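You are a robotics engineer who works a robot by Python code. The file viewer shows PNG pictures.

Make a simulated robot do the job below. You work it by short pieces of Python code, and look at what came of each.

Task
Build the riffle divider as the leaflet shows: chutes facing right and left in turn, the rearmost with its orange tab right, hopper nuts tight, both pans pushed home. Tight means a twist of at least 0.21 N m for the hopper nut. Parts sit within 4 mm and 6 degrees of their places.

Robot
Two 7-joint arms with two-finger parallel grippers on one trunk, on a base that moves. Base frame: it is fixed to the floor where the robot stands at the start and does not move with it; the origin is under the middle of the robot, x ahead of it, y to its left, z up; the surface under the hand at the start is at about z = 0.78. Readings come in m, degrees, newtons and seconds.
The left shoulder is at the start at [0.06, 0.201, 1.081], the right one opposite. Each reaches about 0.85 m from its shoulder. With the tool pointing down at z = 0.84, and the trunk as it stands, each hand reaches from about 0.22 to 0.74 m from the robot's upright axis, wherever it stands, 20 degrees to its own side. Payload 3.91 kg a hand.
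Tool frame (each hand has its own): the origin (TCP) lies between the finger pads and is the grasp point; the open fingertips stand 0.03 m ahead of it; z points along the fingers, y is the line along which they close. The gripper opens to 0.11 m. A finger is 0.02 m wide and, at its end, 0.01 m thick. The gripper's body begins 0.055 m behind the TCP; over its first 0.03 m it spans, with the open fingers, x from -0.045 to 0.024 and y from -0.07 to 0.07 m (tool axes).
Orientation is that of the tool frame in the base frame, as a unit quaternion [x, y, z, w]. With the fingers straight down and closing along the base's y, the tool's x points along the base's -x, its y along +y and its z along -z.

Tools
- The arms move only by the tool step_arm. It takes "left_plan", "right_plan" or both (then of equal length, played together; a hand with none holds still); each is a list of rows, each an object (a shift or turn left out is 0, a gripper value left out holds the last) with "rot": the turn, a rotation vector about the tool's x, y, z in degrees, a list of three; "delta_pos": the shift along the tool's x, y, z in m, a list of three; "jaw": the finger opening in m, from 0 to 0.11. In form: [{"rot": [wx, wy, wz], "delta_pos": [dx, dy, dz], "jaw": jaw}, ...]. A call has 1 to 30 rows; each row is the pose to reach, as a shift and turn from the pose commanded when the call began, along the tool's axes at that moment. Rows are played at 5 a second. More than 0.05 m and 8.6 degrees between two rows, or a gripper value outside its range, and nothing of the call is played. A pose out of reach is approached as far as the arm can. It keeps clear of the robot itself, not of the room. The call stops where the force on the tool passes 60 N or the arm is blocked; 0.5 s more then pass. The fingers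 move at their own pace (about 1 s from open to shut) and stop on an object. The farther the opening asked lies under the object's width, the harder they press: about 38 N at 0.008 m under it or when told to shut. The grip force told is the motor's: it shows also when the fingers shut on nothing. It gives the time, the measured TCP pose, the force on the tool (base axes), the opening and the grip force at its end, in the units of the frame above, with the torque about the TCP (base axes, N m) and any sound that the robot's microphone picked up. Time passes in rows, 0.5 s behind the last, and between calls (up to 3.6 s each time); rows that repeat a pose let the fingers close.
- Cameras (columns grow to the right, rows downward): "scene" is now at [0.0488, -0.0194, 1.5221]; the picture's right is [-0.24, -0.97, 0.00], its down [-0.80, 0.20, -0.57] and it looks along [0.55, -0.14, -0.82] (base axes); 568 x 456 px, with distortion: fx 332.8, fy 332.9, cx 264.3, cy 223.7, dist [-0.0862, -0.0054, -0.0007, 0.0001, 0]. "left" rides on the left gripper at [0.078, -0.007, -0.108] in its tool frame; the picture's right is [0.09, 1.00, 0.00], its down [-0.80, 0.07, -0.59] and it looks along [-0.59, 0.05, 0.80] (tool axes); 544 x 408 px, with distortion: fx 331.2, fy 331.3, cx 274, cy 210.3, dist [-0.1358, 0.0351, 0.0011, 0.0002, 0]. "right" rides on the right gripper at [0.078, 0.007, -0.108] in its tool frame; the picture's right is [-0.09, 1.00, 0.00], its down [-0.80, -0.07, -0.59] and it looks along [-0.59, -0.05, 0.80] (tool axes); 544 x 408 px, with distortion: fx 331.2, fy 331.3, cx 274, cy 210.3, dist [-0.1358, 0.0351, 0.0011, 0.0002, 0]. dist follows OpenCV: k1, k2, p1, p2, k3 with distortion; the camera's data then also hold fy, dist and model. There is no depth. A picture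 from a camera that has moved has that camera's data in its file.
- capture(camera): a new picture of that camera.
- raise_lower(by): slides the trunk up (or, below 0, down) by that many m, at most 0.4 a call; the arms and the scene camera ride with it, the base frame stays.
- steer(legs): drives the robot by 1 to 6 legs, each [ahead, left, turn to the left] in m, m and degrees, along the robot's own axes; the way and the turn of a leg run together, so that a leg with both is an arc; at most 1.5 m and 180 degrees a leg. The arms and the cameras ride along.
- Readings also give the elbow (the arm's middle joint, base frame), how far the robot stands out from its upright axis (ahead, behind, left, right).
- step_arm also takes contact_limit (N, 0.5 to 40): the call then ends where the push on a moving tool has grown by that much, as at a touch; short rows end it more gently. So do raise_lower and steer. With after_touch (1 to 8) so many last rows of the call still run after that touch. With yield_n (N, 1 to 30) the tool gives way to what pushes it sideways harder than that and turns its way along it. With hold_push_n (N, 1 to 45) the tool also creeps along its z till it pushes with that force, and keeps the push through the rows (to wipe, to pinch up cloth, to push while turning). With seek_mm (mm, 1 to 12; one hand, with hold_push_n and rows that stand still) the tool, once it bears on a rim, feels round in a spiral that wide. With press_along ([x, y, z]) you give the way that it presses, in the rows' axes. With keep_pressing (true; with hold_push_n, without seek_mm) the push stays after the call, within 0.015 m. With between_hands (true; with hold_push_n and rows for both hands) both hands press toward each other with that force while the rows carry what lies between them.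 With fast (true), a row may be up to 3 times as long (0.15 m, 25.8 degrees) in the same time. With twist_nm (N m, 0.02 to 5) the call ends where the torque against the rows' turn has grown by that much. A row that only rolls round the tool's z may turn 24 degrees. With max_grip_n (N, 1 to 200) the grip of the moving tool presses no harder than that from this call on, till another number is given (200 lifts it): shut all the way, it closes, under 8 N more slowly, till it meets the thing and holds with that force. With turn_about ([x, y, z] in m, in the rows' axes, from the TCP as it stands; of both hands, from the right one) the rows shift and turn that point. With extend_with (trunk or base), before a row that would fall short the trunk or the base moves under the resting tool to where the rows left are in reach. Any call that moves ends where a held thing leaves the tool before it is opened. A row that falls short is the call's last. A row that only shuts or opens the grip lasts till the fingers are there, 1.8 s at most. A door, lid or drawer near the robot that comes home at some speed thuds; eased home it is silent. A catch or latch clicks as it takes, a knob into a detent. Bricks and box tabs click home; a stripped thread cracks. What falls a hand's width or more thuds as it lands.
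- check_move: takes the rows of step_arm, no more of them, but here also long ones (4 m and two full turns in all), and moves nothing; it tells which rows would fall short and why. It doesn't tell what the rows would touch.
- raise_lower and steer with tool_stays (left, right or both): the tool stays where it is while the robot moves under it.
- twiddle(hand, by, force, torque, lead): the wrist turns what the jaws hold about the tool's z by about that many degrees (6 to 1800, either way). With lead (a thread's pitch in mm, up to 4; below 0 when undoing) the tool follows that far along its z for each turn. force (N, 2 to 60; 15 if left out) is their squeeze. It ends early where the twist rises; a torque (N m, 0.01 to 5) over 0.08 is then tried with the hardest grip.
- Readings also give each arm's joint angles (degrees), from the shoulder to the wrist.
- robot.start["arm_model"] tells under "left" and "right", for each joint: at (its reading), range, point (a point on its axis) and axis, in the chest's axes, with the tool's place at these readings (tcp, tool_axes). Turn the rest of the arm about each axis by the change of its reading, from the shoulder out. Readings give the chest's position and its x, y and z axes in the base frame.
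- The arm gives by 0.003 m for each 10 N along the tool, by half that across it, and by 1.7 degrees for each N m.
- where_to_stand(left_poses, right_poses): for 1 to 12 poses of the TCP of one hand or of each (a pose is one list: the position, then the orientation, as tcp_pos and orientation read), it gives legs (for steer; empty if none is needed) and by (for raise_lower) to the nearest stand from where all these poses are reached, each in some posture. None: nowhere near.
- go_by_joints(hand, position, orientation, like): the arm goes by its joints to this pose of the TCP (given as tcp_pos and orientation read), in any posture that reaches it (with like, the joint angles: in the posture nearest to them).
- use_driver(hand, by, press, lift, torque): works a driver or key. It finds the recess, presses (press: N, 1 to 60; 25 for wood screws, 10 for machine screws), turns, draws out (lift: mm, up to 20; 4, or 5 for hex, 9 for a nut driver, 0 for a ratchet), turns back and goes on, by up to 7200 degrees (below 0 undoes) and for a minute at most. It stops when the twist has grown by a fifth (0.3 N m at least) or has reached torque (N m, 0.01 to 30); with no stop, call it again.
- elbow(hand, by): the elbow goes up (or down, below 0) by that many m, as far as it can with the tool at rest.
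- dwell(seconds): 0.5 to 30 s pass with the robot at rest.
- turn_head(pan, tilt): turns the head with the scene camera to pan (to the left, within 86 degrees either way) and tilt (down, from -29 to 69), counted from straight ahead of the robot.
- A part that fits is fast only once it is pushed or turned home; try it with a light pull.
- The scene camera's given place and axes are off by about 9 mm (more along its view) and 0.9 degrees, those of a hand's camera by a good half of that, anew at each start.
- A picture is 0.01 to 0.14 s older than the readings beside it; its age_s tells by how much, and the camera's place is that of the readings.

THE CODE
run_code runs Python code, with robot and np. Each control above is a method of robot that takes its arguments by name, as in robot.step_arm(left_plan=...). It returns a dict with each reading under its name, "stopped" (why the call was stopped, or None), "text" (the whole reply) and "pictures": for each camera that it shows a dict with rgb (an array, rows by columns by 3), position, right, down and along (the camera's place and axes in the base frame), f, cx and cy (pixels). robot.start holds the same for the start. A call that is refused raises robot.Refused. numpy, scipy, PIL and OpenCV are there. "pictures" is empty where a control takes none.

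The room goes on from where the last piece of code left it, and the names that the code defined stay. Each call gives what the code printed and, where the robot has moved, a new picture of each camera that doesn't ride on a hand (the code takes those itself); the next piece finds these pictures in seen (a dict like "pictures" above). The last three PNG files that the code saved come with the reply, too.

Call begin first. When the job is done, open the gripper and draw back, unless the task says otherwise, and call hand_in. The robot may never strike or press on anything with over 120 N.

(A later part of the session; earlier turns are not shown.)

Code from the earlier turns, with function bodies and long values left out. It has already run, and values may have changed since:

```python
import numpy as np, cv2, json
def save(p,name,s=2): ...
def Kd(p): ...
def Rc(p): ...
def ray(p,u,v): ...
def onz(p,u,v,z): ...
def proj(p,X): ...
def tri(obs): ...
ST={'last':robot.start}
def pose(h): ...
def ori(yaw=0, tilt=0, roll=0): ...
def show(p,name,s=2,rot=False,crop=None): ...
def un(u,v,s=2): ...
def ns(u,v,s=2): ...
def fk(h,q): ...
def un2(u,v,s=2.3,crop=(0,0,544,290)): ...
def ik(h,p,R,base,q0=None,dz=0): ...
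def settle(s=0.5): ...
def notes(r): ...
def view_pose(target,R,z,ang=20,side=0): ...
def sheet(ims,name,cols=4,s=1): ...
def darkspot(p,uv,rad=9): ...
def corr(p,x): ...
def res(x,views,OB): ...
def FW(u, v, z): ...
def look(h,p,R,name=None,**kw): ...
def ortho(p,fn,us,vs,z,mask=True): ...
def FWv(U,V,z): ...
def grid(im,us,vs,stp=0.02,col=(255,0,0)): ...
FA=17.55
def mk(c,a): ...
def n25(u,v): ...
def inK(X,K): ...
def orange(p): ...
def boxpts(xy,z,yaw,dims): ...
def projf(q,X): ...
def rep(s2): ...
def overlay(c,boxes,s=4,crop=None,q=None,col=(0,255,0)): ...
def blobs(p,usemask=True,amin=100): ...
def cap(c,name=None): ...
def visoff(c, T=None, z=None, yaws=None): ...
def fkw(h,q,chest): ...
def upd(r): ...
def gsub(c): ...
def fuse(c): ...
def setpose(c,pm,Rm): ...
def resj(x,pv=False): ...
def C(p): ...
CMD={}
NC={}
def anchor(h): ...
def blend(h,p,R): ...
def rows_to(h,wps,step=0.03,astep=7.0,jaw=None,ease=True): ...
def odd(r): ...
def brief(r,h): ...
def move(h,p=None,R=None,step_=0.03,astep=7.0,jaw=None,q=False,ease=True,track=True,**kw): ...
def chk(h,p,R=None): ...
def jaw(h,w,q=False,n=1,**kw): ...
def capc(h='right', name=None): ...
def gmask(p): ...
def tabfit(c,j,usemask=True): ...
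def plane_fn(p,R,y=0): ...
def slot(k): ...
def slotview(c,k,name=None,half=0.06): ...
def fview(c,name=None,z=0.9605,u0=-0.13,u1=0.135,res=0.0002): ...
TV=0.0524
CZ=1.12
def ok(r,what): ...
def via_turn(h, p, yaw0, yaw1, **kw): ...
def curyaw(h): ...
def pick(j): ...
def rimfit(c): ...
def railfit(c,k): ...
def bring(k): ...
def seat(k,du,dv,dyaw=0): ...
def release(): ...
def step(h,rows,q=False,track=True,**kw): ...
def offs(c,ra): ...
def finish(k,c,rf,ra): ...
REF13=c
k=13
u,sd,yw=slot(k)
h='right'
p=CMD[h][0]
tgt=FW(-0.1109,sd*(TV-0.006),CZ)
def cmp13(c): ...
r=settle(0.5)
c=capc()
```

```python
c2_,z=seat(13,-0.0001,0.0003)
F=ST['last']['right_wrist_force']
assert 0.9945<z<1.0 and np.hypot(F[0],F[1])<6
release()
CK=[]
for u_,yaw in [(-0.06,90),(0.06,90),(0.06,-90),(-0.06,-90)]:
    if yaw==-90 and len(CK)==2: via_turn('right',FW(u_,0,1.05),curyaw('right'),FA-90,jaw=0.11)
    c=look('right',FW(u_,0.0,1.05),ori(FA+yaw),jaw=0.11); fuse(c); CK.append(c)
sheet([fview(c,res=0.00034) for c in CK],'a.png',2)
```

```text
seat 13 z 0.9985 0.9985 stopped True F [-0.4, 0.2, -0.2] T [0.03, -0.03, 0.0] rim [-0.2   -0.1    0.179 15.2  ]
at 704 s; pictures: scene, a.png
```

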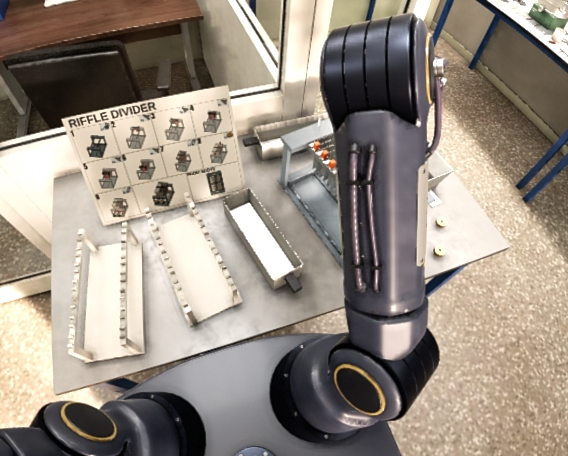

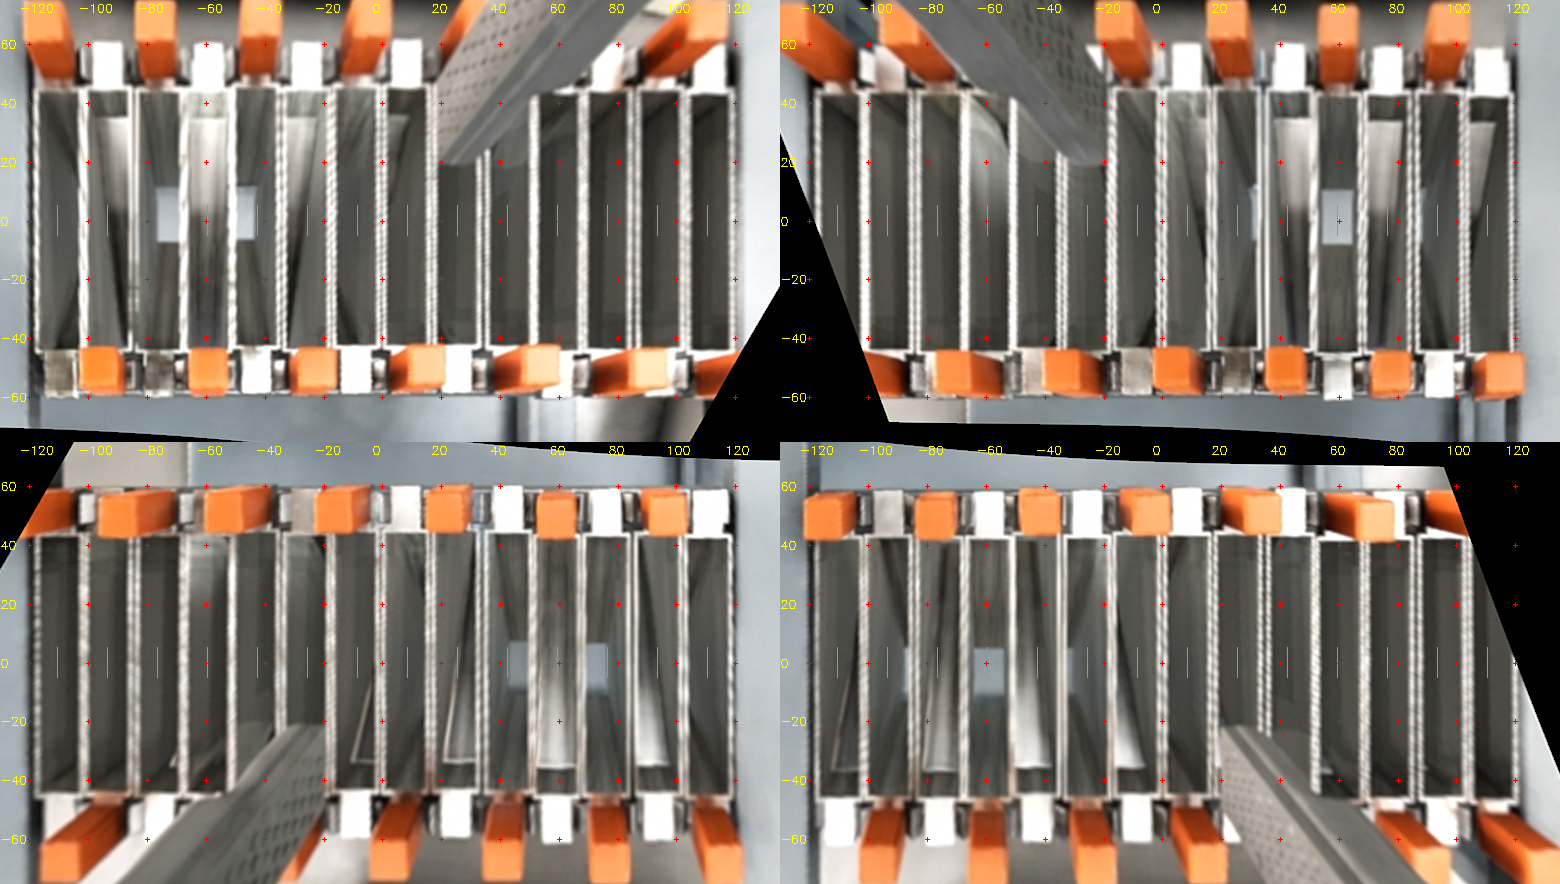

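```python
via_turn('right',[0.50,-0.36,1.12],curyaw('right'),FA-20)
r=upd(robot.steer(legs=[[0.0,-0.27,0]])); print(r['stopped'],r['robot x, y, heading'],r['chest position'],odd(r))
anchor('left'); anchor('right'); BASE=tuple(r['robot x, y, heading'])
r=upd(robot.turn_head(pan=-5,tilt=55))
print(pose('right')[0],pose('left')[0])
```

```text
None [0.1233, -0.3268, 5.4] [0.1225, -0.3296, 1.1288] []
[ 0.5247 -0.6324  1.12  ] [0.2811 0.2293 1.1789]
at 710 s; pictures: scene
```

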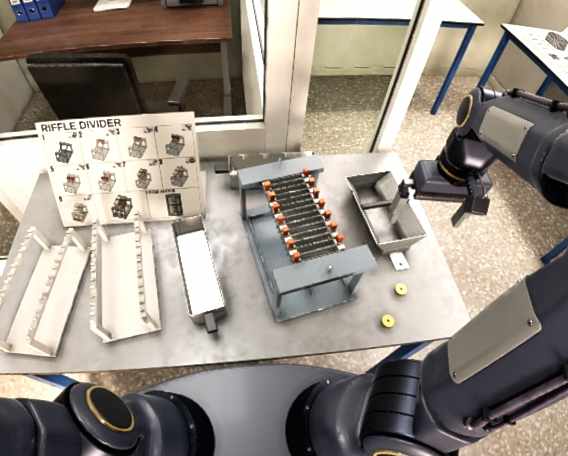

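```python
def look(h,p,R,name=None,**kw):
    r=move(h,p,R,q=True,**kw)
    if r['stopped']: print('!!',r['stopped'])
    settle(0.6); return fuse(cap(h,name))
KH=mk([0.755,-0.672],17)
HV=[]
for u_,v_,z,yaw in [(-0.15,0,1.03,0),(-0.02,0,1.02,0),(-0.08,-0.01,1.02,-90),(0.03,-0.03,1.02,-90)]:
    HV.append(look('right',np.array(KH(u_,v_,z)),ori(17+yaw)))
via_turn('right',np.array(KH(0.03,0.0,1.03)),curyaw('right'),107)
for u_,v_,z,yaw in [(0.03,0.02,1.03,90),(-0.10,0.02,1.03,90)]:
    HV.append(look('right',np.array(KH(u_,v_,z)),ori(17+yaw)))
SV=[]
for u_,v_,z,yaw in [(-0.14,0.0,1.04,90),(0.13,0.0,1.04,90),(0.13,0.0,1.04,0),(0.13,0.0,1.04,-90),(-0.14,0,1.04,-90),(-0.14,0,1.04,0)]:
    SV.append(look('right',FW(u_,v_,z),ori(FA+yaw)))
sheet([c['rgb'][:280] for c in HV+SV],'sh.png',3)
```

```text
at 754 s; pictures: scene, sh.png
```

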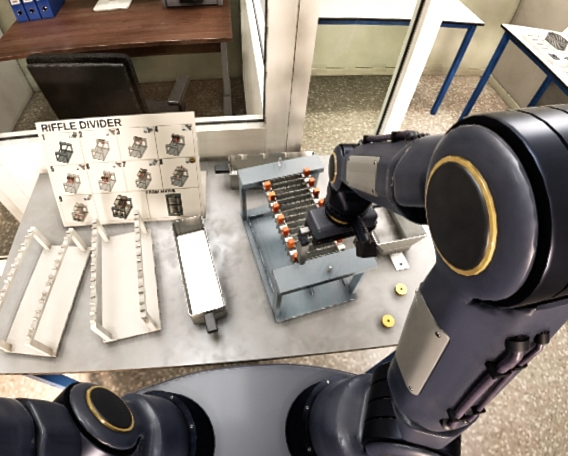

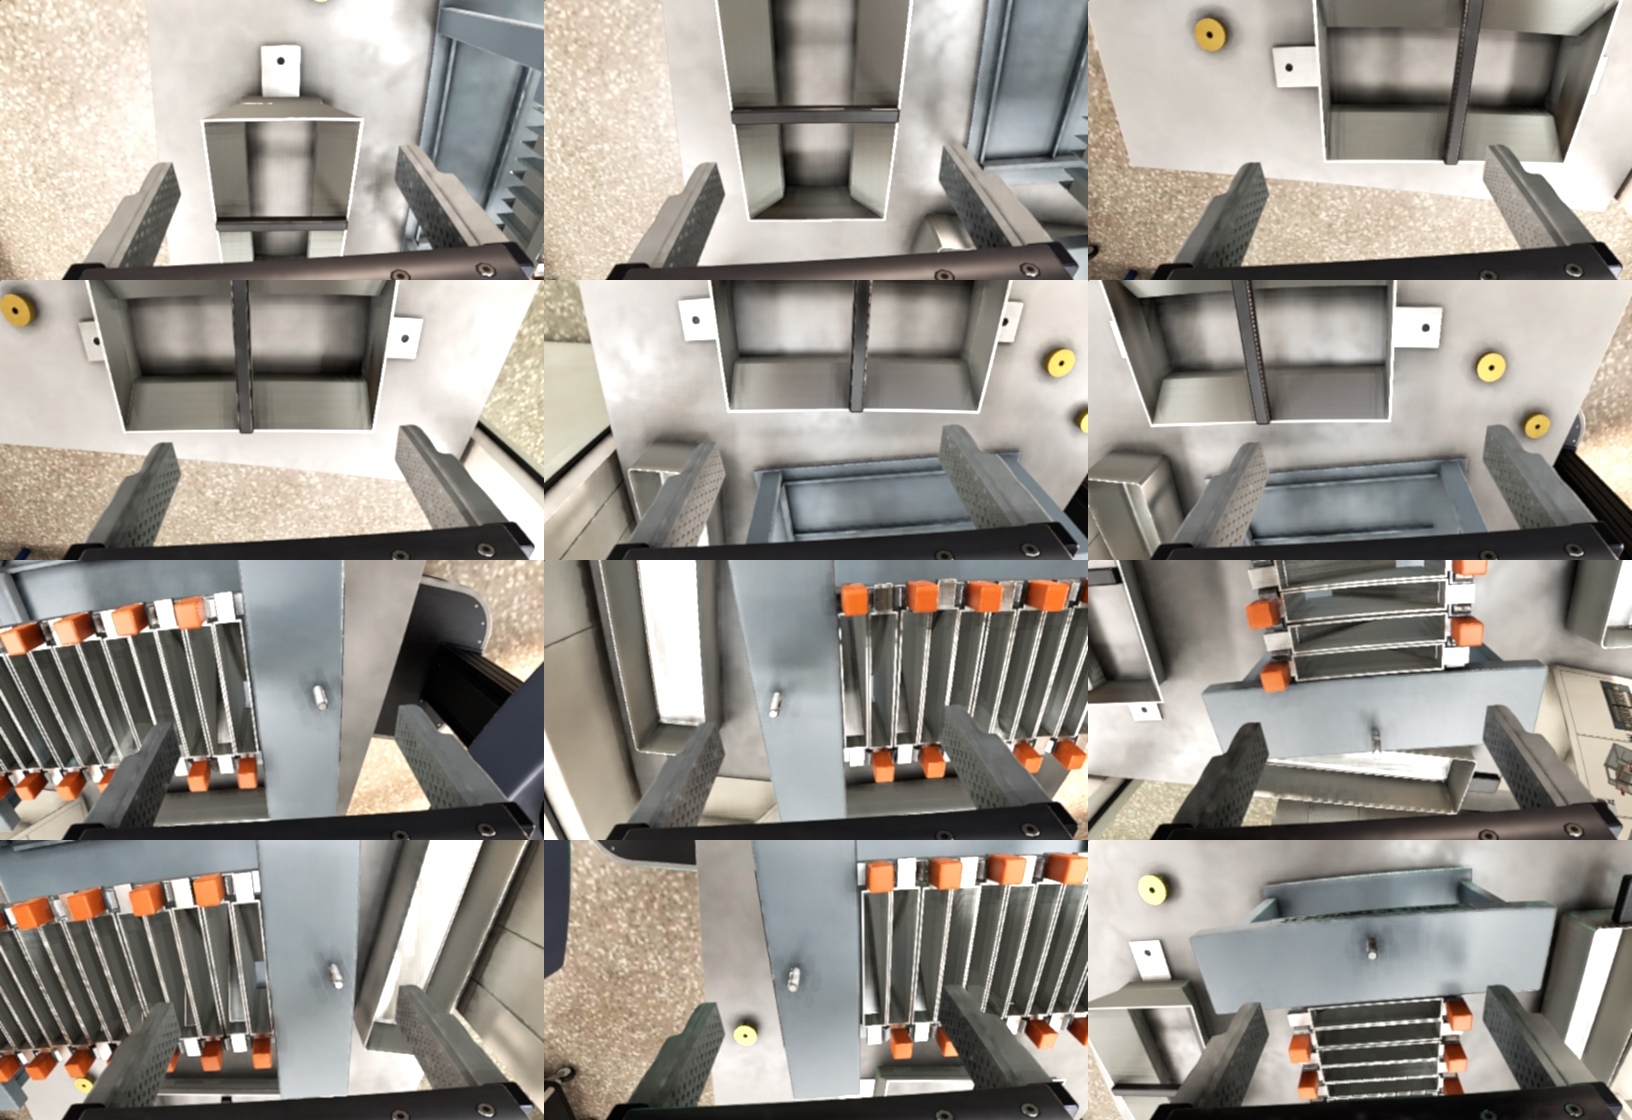

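```python
def spot_tri(views,X,rad=9):
    obs=[]
    for c in views:
        q=C(c); uv=projf(q,np.array(X)); s_=darkspot(c,uv,rad)
        if s_ is not None and gmask(c)[int(s_[1]),int(s_[0])]: obs.append((q,*s_))
    return tri(obs)
H1,e=spot_tri([HV[i] for i in(0,2,5)],[0.6006,-0.7182,0.7855]); print('front hole',H1,e)
X,e=tri([(C(HV[3]),*darkspot(HV[3],(405,58),5)),(C(HV[4]),*darkspot(HV[4],(152,40),5)),(C(SV[2]),*darkspot(SV[2],(57,150),4))]); H2=X; print('rear hole',H2,e,np.linalg.norm(H2-H1))
print('nutA',spot_tri([HV[i] for i in(2,3,4,5)]+[SV[5]],[0.5224,-0.6986,0.796]))
HA=np.degrees(np.arctan2(*(H2-H1)[[1,0]])); HC=(H1+H2)/2; KH=mk(HC,HA); print(HC,HA)
print('rim corner RR',[inK(tri([(C(HV[1]),750-544,219),(C(HV[3]),373,429-280)])[0],KH)])
print('rim corner RL',[inK(tri([(C(HV[1]),885-544,219),(C(HV[4]),729-544,410-280)])[0],KH)])
print('bar end R',[inK(tri([(C(HV[1]),733-544,118),(C(HV[3]),246,432-280)])[0],KH)])
us=np.arange(-0.03,0.03,0.0002); vs=np.arange(0.02,-0.02,-0.0002)
ims=[]
for z in (0.964,0.981):
    for c,u0 in zip(SV,(-1,1,1,1,-1,-1)):
        ims.append(grid(ortho(c,FWv,us+u0*0.16,vs,z,False)[0],us+u0*0.16,vs,0.01))
sheet(ims,'a.png',3,1.6)
```

```text
front hole [ 0.6013 -0.7188  0.785 ] [0.8, 0.7, 0.3]
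rear hole [ 0.9144 -0.6481  0.7831] [0.7, 0.6, 1.2] 0.32095830817625604
nutA (array([ 0.5229, -0.6991,  0.7939]), [1.1, 0.9, 0.5, 0.8, 0.8])
[ 0.7578 -0.6835  0.7841] 12.733746707564155
rim corner RR [array([ 0.1216, -0.0734,  0.8466])]
rim corner RL [array([0.1198, 0.0747, 0.85  ])]
bar end R [array([ 0.0001, -0.0712,  0.859 ])]
at 754 s; pictures: a.png
```

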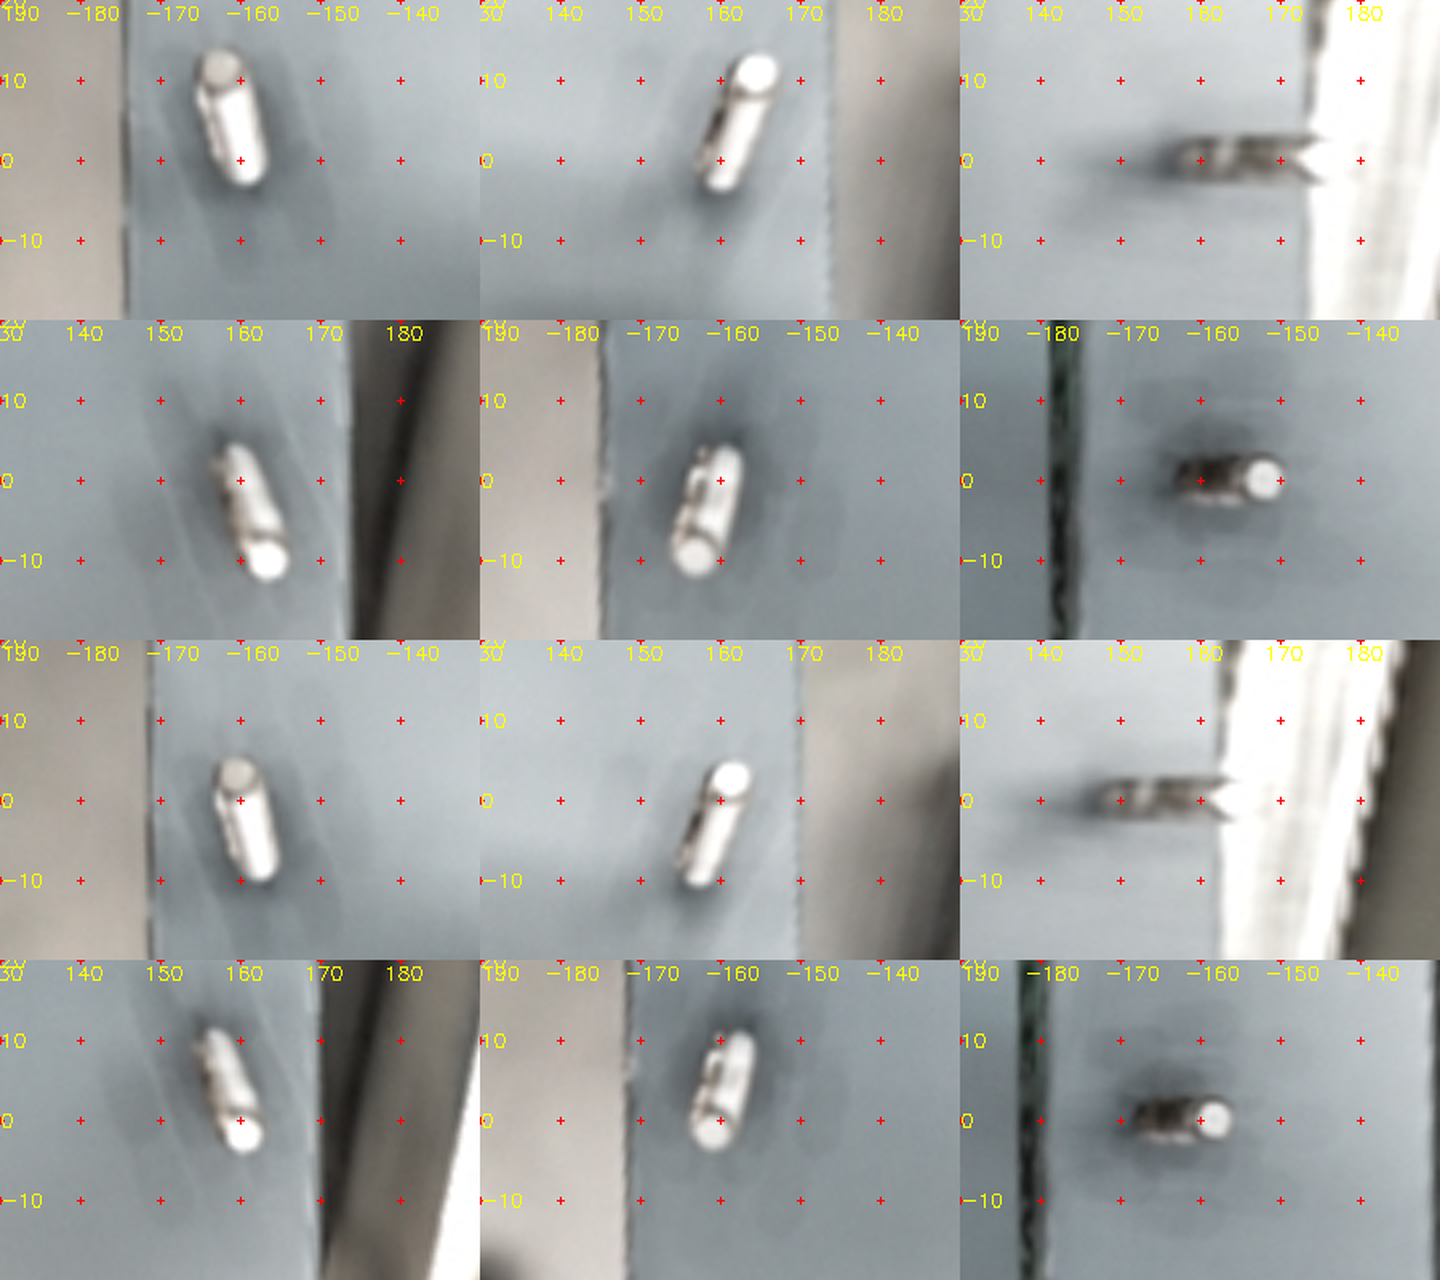

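```python
us=np.arange(-0.19,0.19,0.0005); vs=np.arange(0.09,-0.09,-0.0005)
sheet([grid(ortho(HV[i],KH,us,vs,z)[0],us,vs,0.02) for z in(0.784,0.859) for i in(1,2,3,4)],'a.png',2)
for yw in (90,-90):
    print(yw,[ (lambda t:(t[0].round(),round(t[1],1)))(ik('right',p,ori(a+yw),BASE,dz=0.05)) for p,a in [(np.r_[HC[:2],0.853],HA),(np.r_[HC[:2],1.10],HA),(FW(0,0,1.1),FA),(FW(0,0,1.03),FA)]])
```

```text
90 [(array([  24.,   65.,    4.,   52.,  -26.,   58., -107.]), np.float64(0.0)), (array([  21.,   48.,   18.,   42.,  -33.,   88., -107.]), np.float64(0.0)), (array([  4.,  34.,  27.,  85., -35.,  74., -69.]), np.float64(0.0)), (array([  2.,  38.,  20.,  91., -36.,  63., -69.]), np.float64(0.0))]
-90 [(array([ 24.,  65.,   4.,  52., -26.,  58.,  73.]), np.float64(0.0)), (array([ 16.,  47.,   4.,  42., -23.,  86.,  70.]), np.float64(0.0)), (array([-12.,  32.,   4.,  85., -23.,  70., 102.]), np.float64(0.0)), (array([ -5.,  37.,   8.,  91., -29.,  60., 106.]), np.float64(0.0))]
at 754 s; pictures: a.png
```

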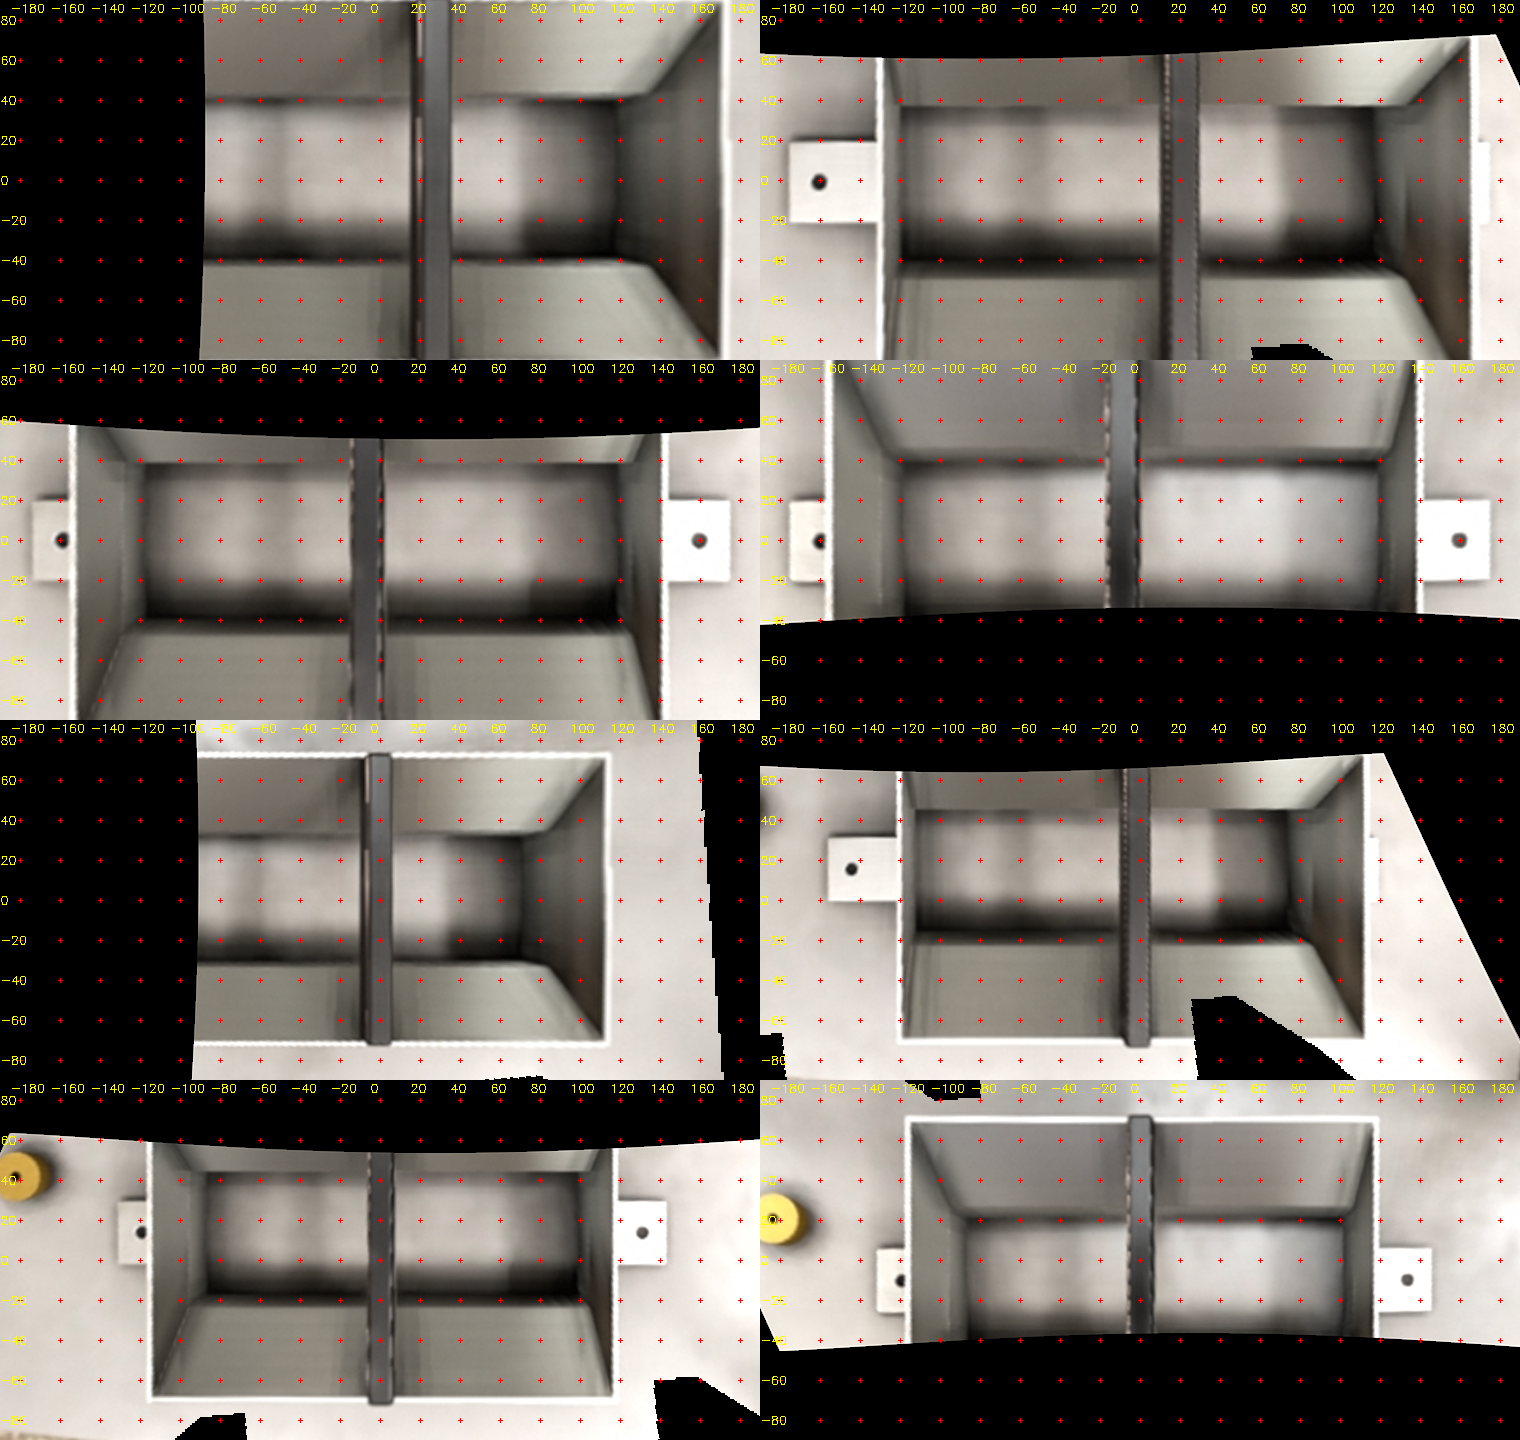

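```python
h='right'
via_turn(h,np.r_[FW(-0.05,-0.14,0)[:2],1.06],curyaw(h),HA+45,jaw=0.05)
via_turn(h,np.r_[HC[:2],1.03],curyaw(h),HA+90,jaw=0.05)
ok(move(h,np.r_[HC[:2],0.90],ori(HA+90),step_=0.02),'pre')
ok(move(h,np.r_[HC[:2],0.853],ori(HA+90),step_=0.005,contact_limit=4),'down')
settle(0.6); hg0=capc(); print((hg0['fused'][0]-hg0['est'][0])*1000)
us=np.arange(-0.14,0.14,0.00025); vs=np.arange(0.09,-0.07,-0.00025)
sheet([grid(ortho(hg0,KH,us,vs,z,False)[0],us,vs,0.02) for z in(0.784,0.859)],'a.png',1)
show(hg0,'b.png',2,False,(0,0,544,280))
```

```text
r t 761.0 stop None p [ 0.7584 -0.6831  0.9006] dev [0.5 0.3 0.5] F [0.0, -0.4, -0.9] T [0.0, 0.0, 0.0] w 0.0497 g 0.0 q7 -121.6 
r t 763.8 stop None p [ 0.7584 -0.6827  0.8527] dev [ 0.5  0.7 -0.3] F [-0.1, 0.7, -0.4] T [0.0, 0.0, 0.02] w 0.0497 g 0.1 q7 -121.6 
[-0.0439  0.3588 -0.1612]
at 764 s; pictures: scene, a.png, b.png
```

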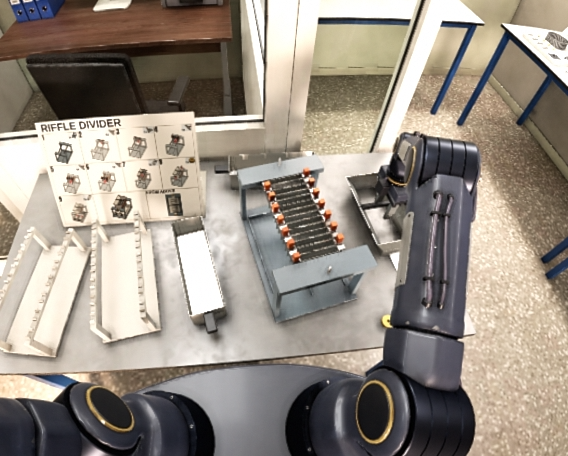

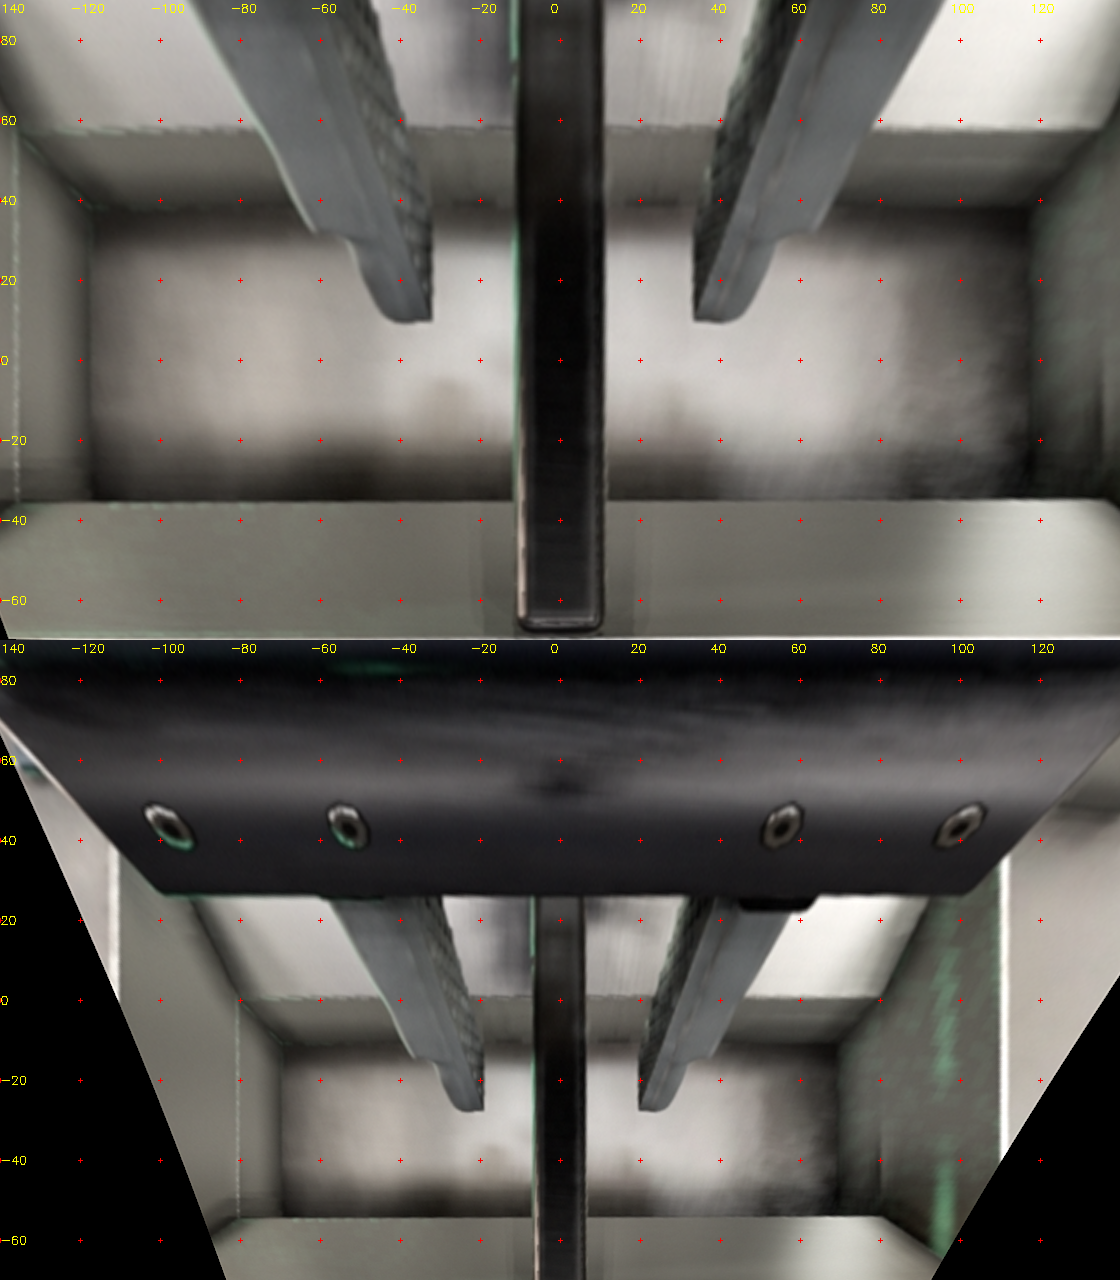

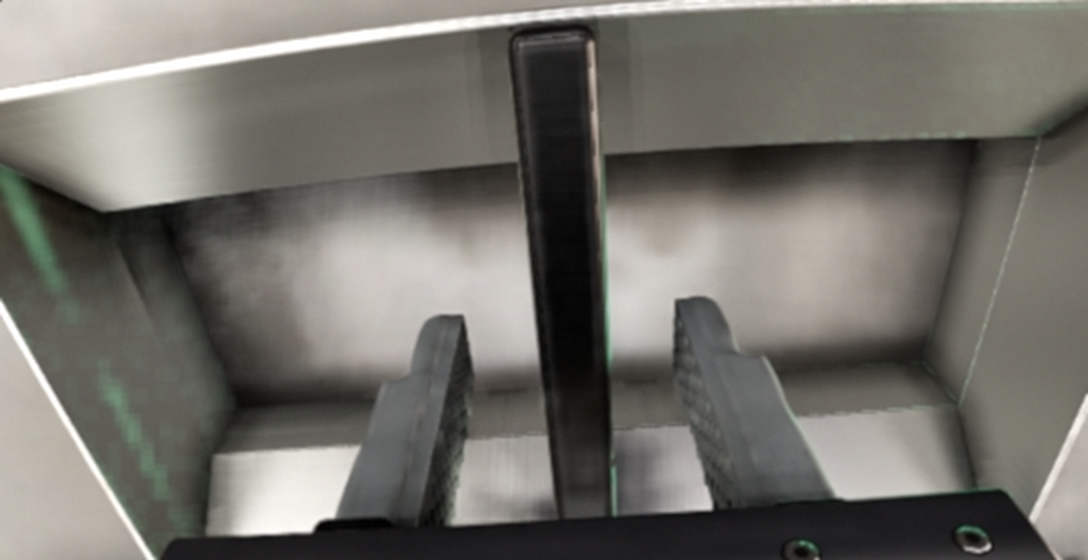

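```python
r=jaw(h,0.0,max_grip_n=200); r=settle(0.5); hg1=capc()
ok(move(h,CMD[h][0]+[0,0,0.02],None,step_=0.004,track=False),'lift')
ok(move(h,np.r_[HC[:2],1.09],None,step_=0.02),'lift2')
r=settle(1.0); print(r['right_wrist_force'],r['right_torque']); hg2=capc()
def toolortho(c,z,xs,ys):
    p,R=c['est']
    def fn(U,V,_):
        X=R.apply(np.stack([V.ravel(),U.ravel(),np.full(U.size,z)],1))+p
        return X[:,0].reshape(U.shape),X[:,1].reshape(U.shape),X[:,2].reshape(U.shape)
    return grid(ortho(c,fn,ys,xs,0,False)[0],ys,xs,0.02)
ys=np.arange(0.14,-0.14,-0.0002); xs=np.arange(-0.06,0.05,0.0002)
sheet([toolortho(c,0.070,xs,ys) for c in(hg1,hg2)],'a.png',1)
```

```text
r t 765.8 stop None p [ 0.7587 -0.6827  0.853 ] dev [0.8 0.7 0. ] F [1.4, 0.4, 0.3] T [0.06, 0.26, -0.01] w 0.0137 g 38.0 q7 -121.6 
r t 768.1 stop None p [ 0.7576 -0.6833  0.8726] dev [-0.3  0.1 -0.4] F [0.6, 0.4, -3.8] T [-0.01, -0.02, -0.03] w 0.0137 g 38.3 q7 -122.2 
r t 771.0 stop None p [ 0.7562 -0.6834  1.0899] dev [-1.4  0.1 -0.1] F [0.3, 1.2, -2.8] T [0.01, 0.0, 0.02] w 0.0137 g 38.7 q7 -120.1 
[0.4, 0.6, -4.0] [-0.01, -0.01, -0.01]
at 772 s; pictures: scene, a.png
```

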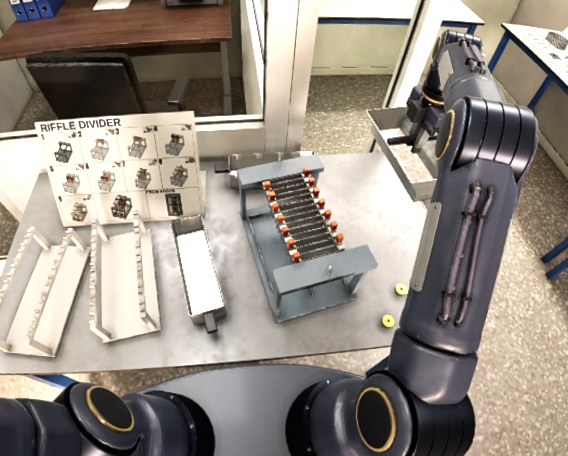

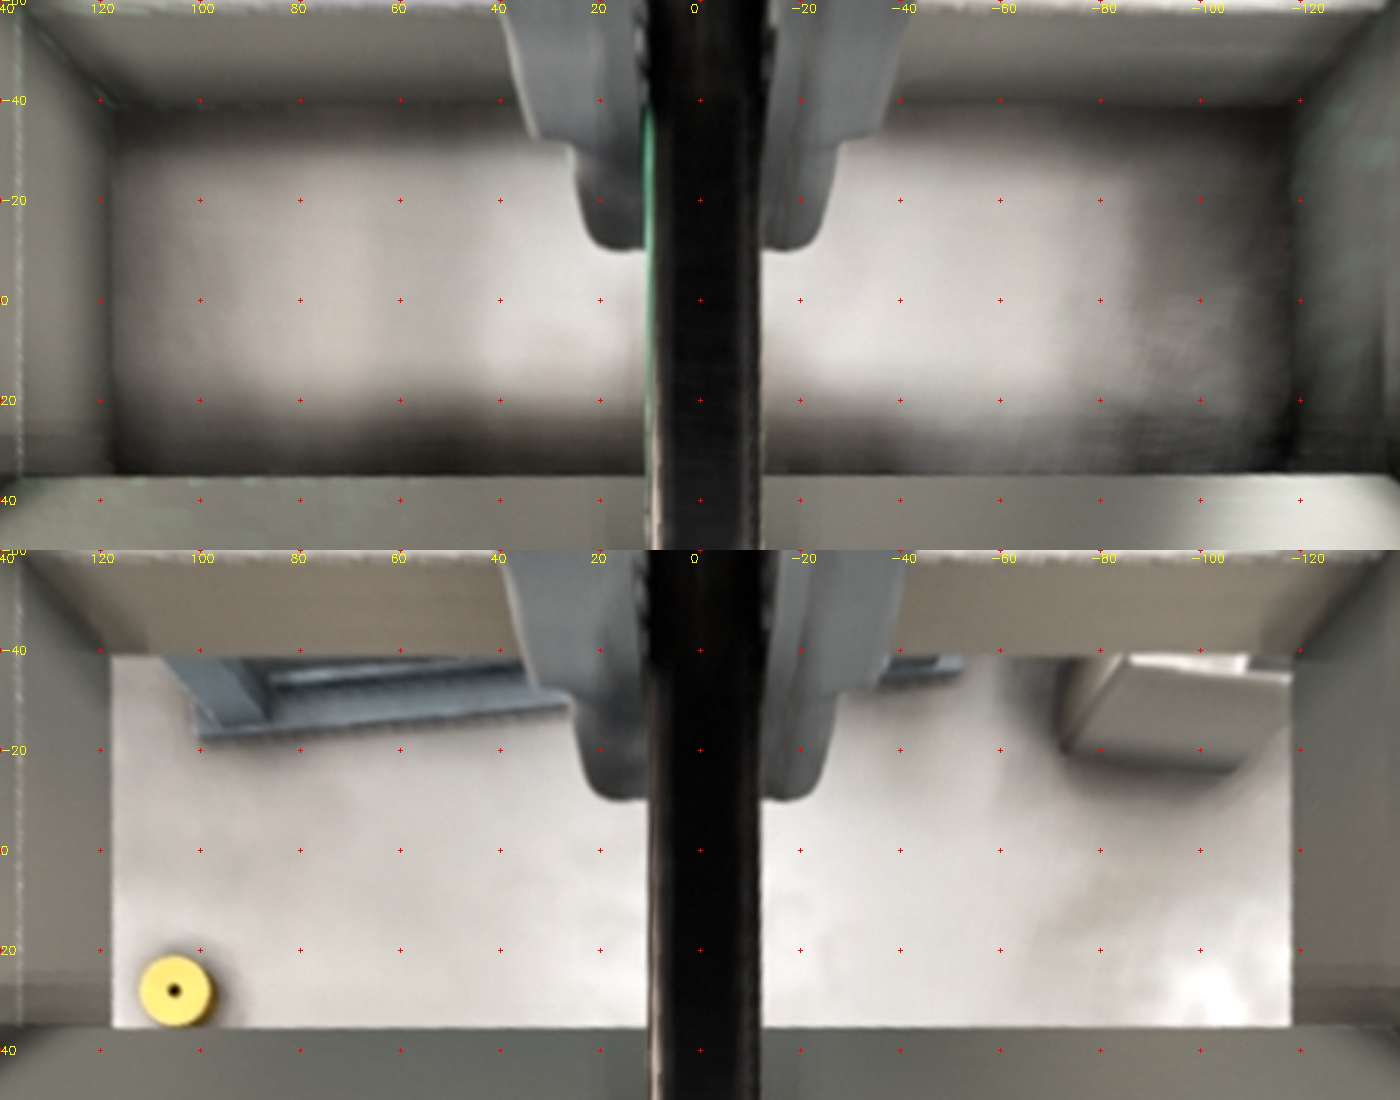

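```python
ok(move(h,FW(0,0.0005,1.09),ori(FA+90),step_=0.025),'over')
ok(move(h,FW(0,0.0005,1.064),ori(FA+90),step_=0.004,contact_limit=3),'pre')
settle(0.6); hc=capc(); print((inK(hc['fused'][0],FWv)-inK(hc['est'][0],FWv))*1000)
us=np.arange(-0.14,0.14,0.0002); vs=np.arange(0.075,-0.045,-0.0002)
a=grid(ortho(hc,FWv,us,vs,0.9605,False)[0],us,vs,0.02)
b=grid(ortho(SV[0],FWv,us,vs,0.9605,False)[0],us,vs,0.02); b2=grid(ortho(SV[1],FWv,us,vs,0.9605,False)[0],us,vs,0.02); b[:,700:]=b2[:,700:]
sheet([a,b],'a.png',1)
```

```text
r t 775.3 stop None p [ 0.6345 -0.424   1.0893] dev [-0.1  1.1 -0.6] F [-0.2, 0.3, -4.1] T [-0.01, 0.0, -0.04] w 0.0137 g 38.4 q7 -92.4 
r t 777.4 stop None p [ 0.635  -0.4241  1.0648] dev [0.4 1.  0.7] F [0.2, -0.6, -3.4] T [0.0, -0.03, -0.02] w 0.0137 g 38.1 q7 -93.5 
[0.4014 0.5821 0.6814]
at 778 s; pictures: scene, a.png
```

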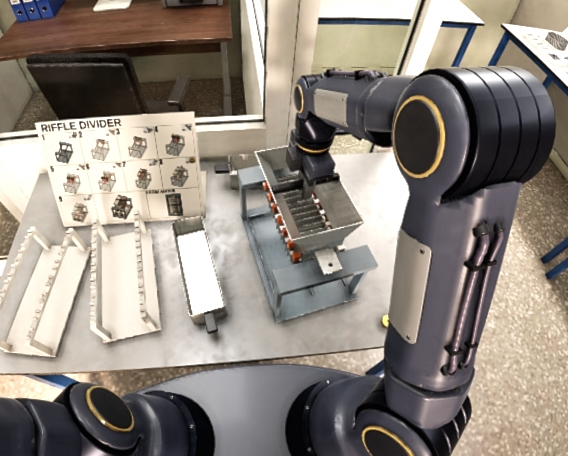

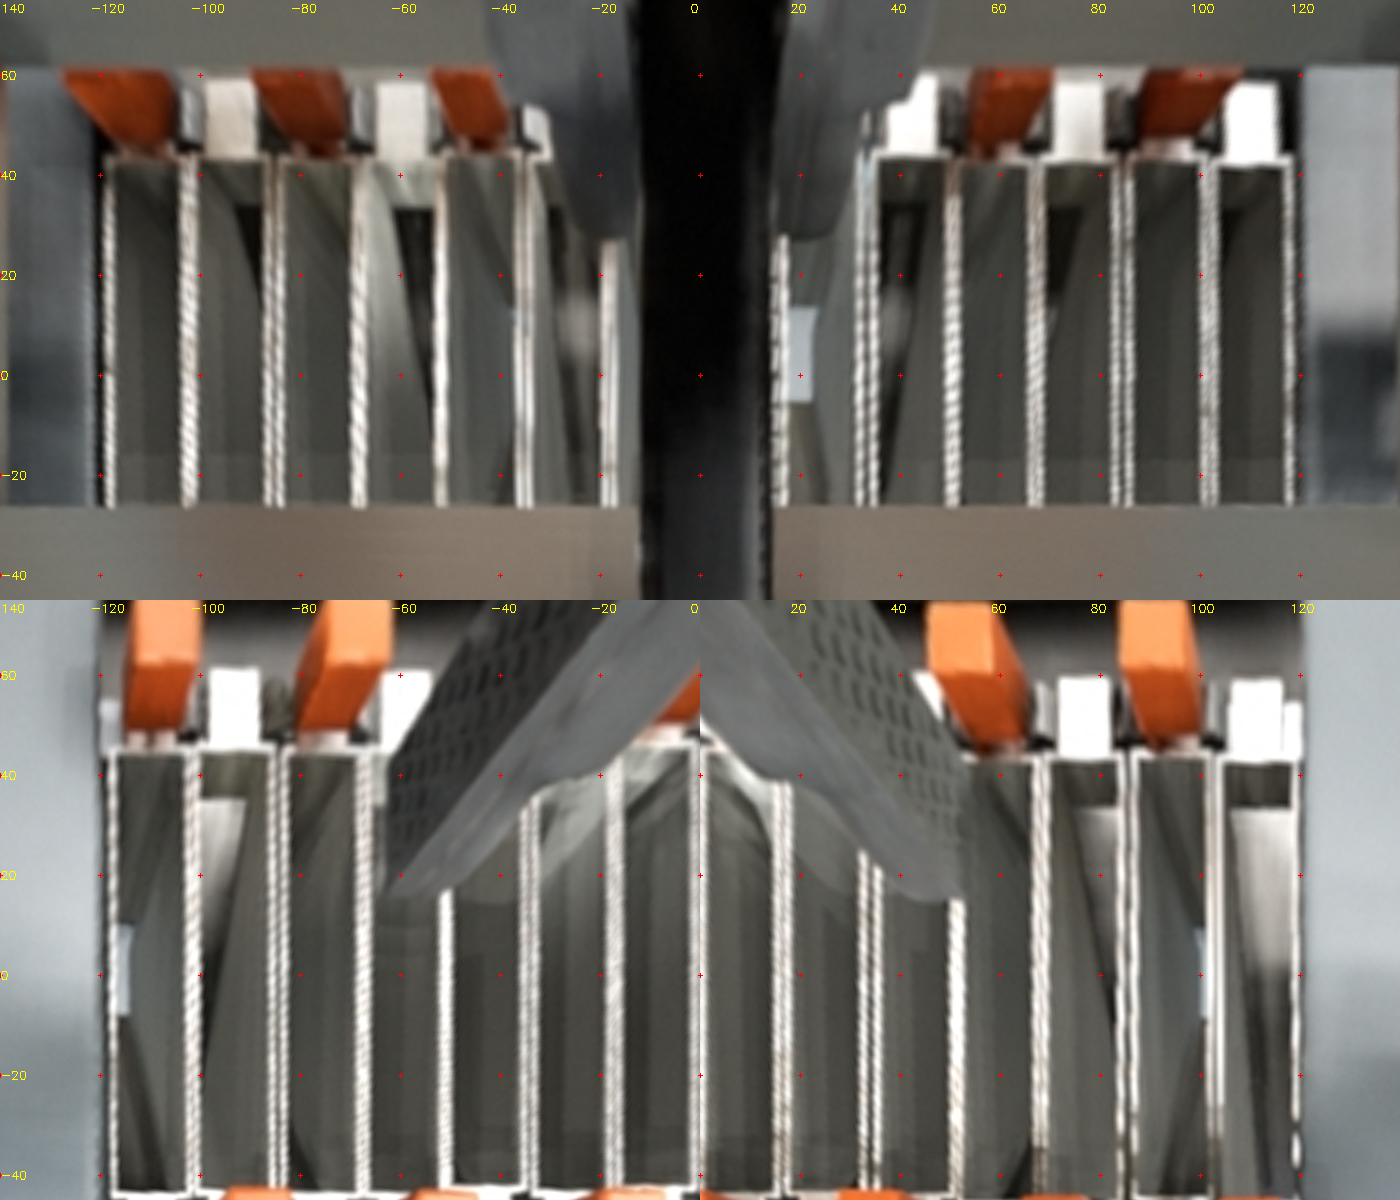

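```python
ok(move(h,FW(-0.0009,-0.0003,1.062),ori(FA+90),contact_limit=3,track=False),'trim')
keep=CMD[h]
r=move(h,FW(-0.0009,-0.0003,1.028),ori(FA+90),step_=0.002,contact_limit=4,track=False,ease=False)
r=settle(0.6); print(r['right_wrist_force'],r['right_torque'],inK(pose(h)[0],FWv))
S=cap('scene'); show(S,'a.png',6,False,(240,130,400,300))
```

```text
r t 778.6 stop None p [ 0.635  -0.4259  1.0609] dev [ 1.1  0.4 -1.1] F [-0.3, -0.2, -3.4] T [-0.01, 0.01, 0.0] w 0.0137 g 38.4 q7 -93.7 
r t 782.4 stop stopped in row 16 (right hand): the force on the tool changed by as much as was asked; the commanded pose now lies on the row's line, as far along as the tool got p [ 0.6335 -0.4276  1.036 ] dev [0. 0. 0.] F [0.6, 0.1, -3.2] T [-0.02, 0.01, 0.0] w 0.0137 g 38.0 q7 -94.0 
[-0.4, -0.4, -3.8] [0.0, 0.06, -0.03] [-0.0016 -0.0013  1.0361]
at 783 s; pictures: scene, a.png
```

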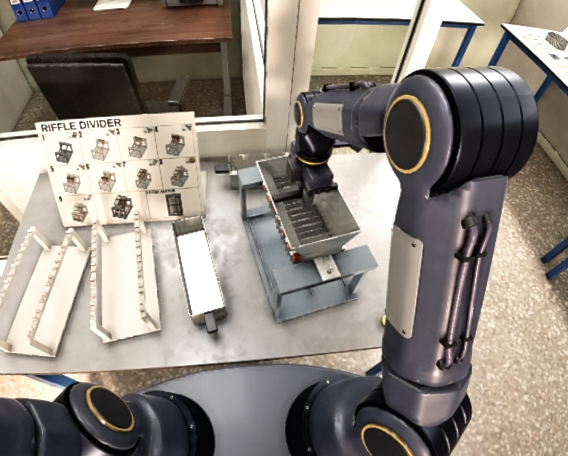

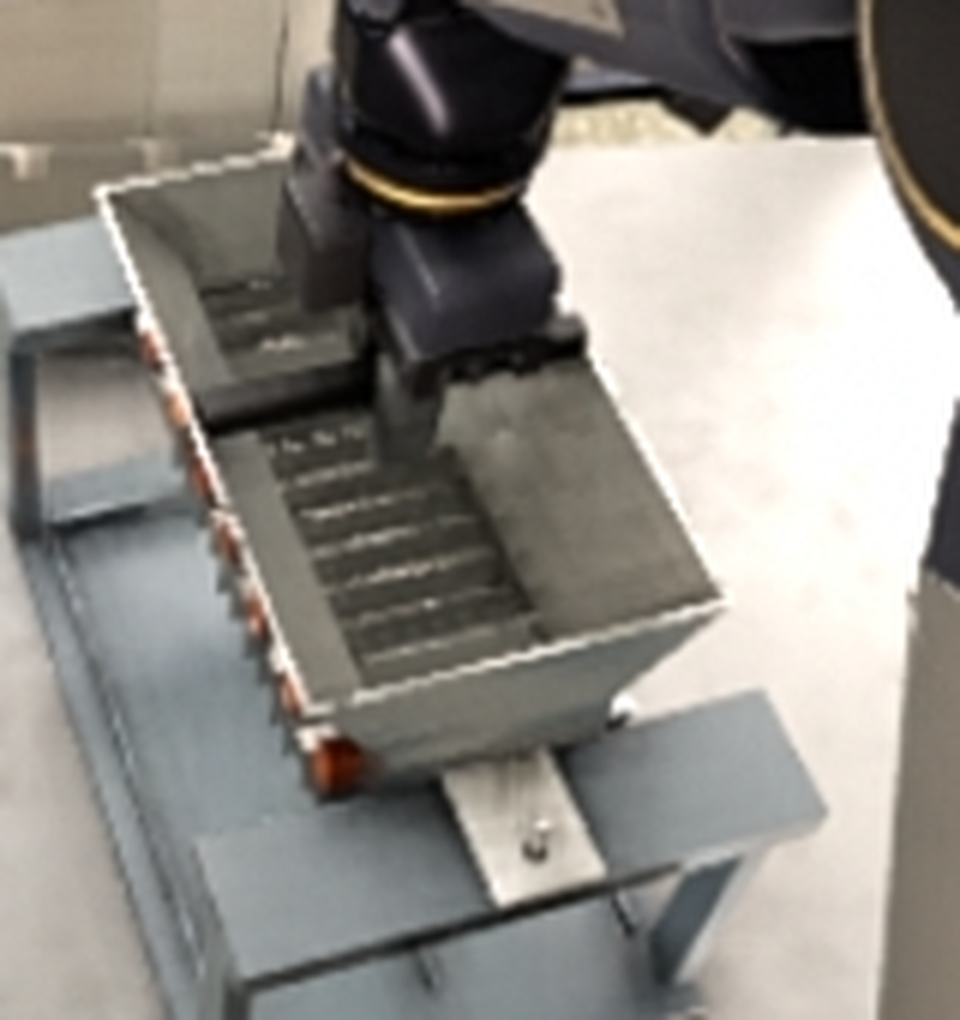

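```python
CMD[h]=(np.r_[keep[0][:2],1.036],keep[1]); NC[h]=3
r=move(h,CMD[h][0]-[0,0,0.0012],None,track=False)
r=jaw(h,0.04)
ok(move(h,np.r_[CMD[h][0][:2],1.10],None,step_=0.01,contact_limit=5),'off')
SV2=[]
for u_,v_,z,yaw in [(-0.165,0.0,1.09,90),(0.165,0.0,1.09,90)]:
    SV2.append(look('right',FW(u_,v_,z),ori(FA+yaw),jaw=0.06))
sheet([cv2.resize(c['rgb'][40:240,150:400],None,fx=3,fy=3,interpolation=cv2.INTER_CUBIC) for c in SV2],'a.png',2)
```

```text
r t 783.4 stop None p [ 0.6337 -0.4276  1.0358] dev [-0.2 -1.3  1. ] F [-0.3, -0.2, -2.4] T [-0.04, 0.05, -0.01] w 0.0137 g 37.6 q7 -94.0 
r t 784.2 stop None p [ 0.6348 -0.4271  1.0357] dev [ 0.9 -0.8  0.9] F [0.2, -0.2, -0.2] T [-0.04, -0.01, -0.01] w 0.04 g 0.0 q7 -94.0 
r t 788.0 stop None p [ 0.6338 -0.4266  1.0983] dev [-0.1 -0.2 -1.3] F [0.1, 0.2, 0.5] T [0.01, 0.0, -0.02] w 0.04 g 0.0 q7 -92.4
at 794 s; pictures: scene, a.png
```

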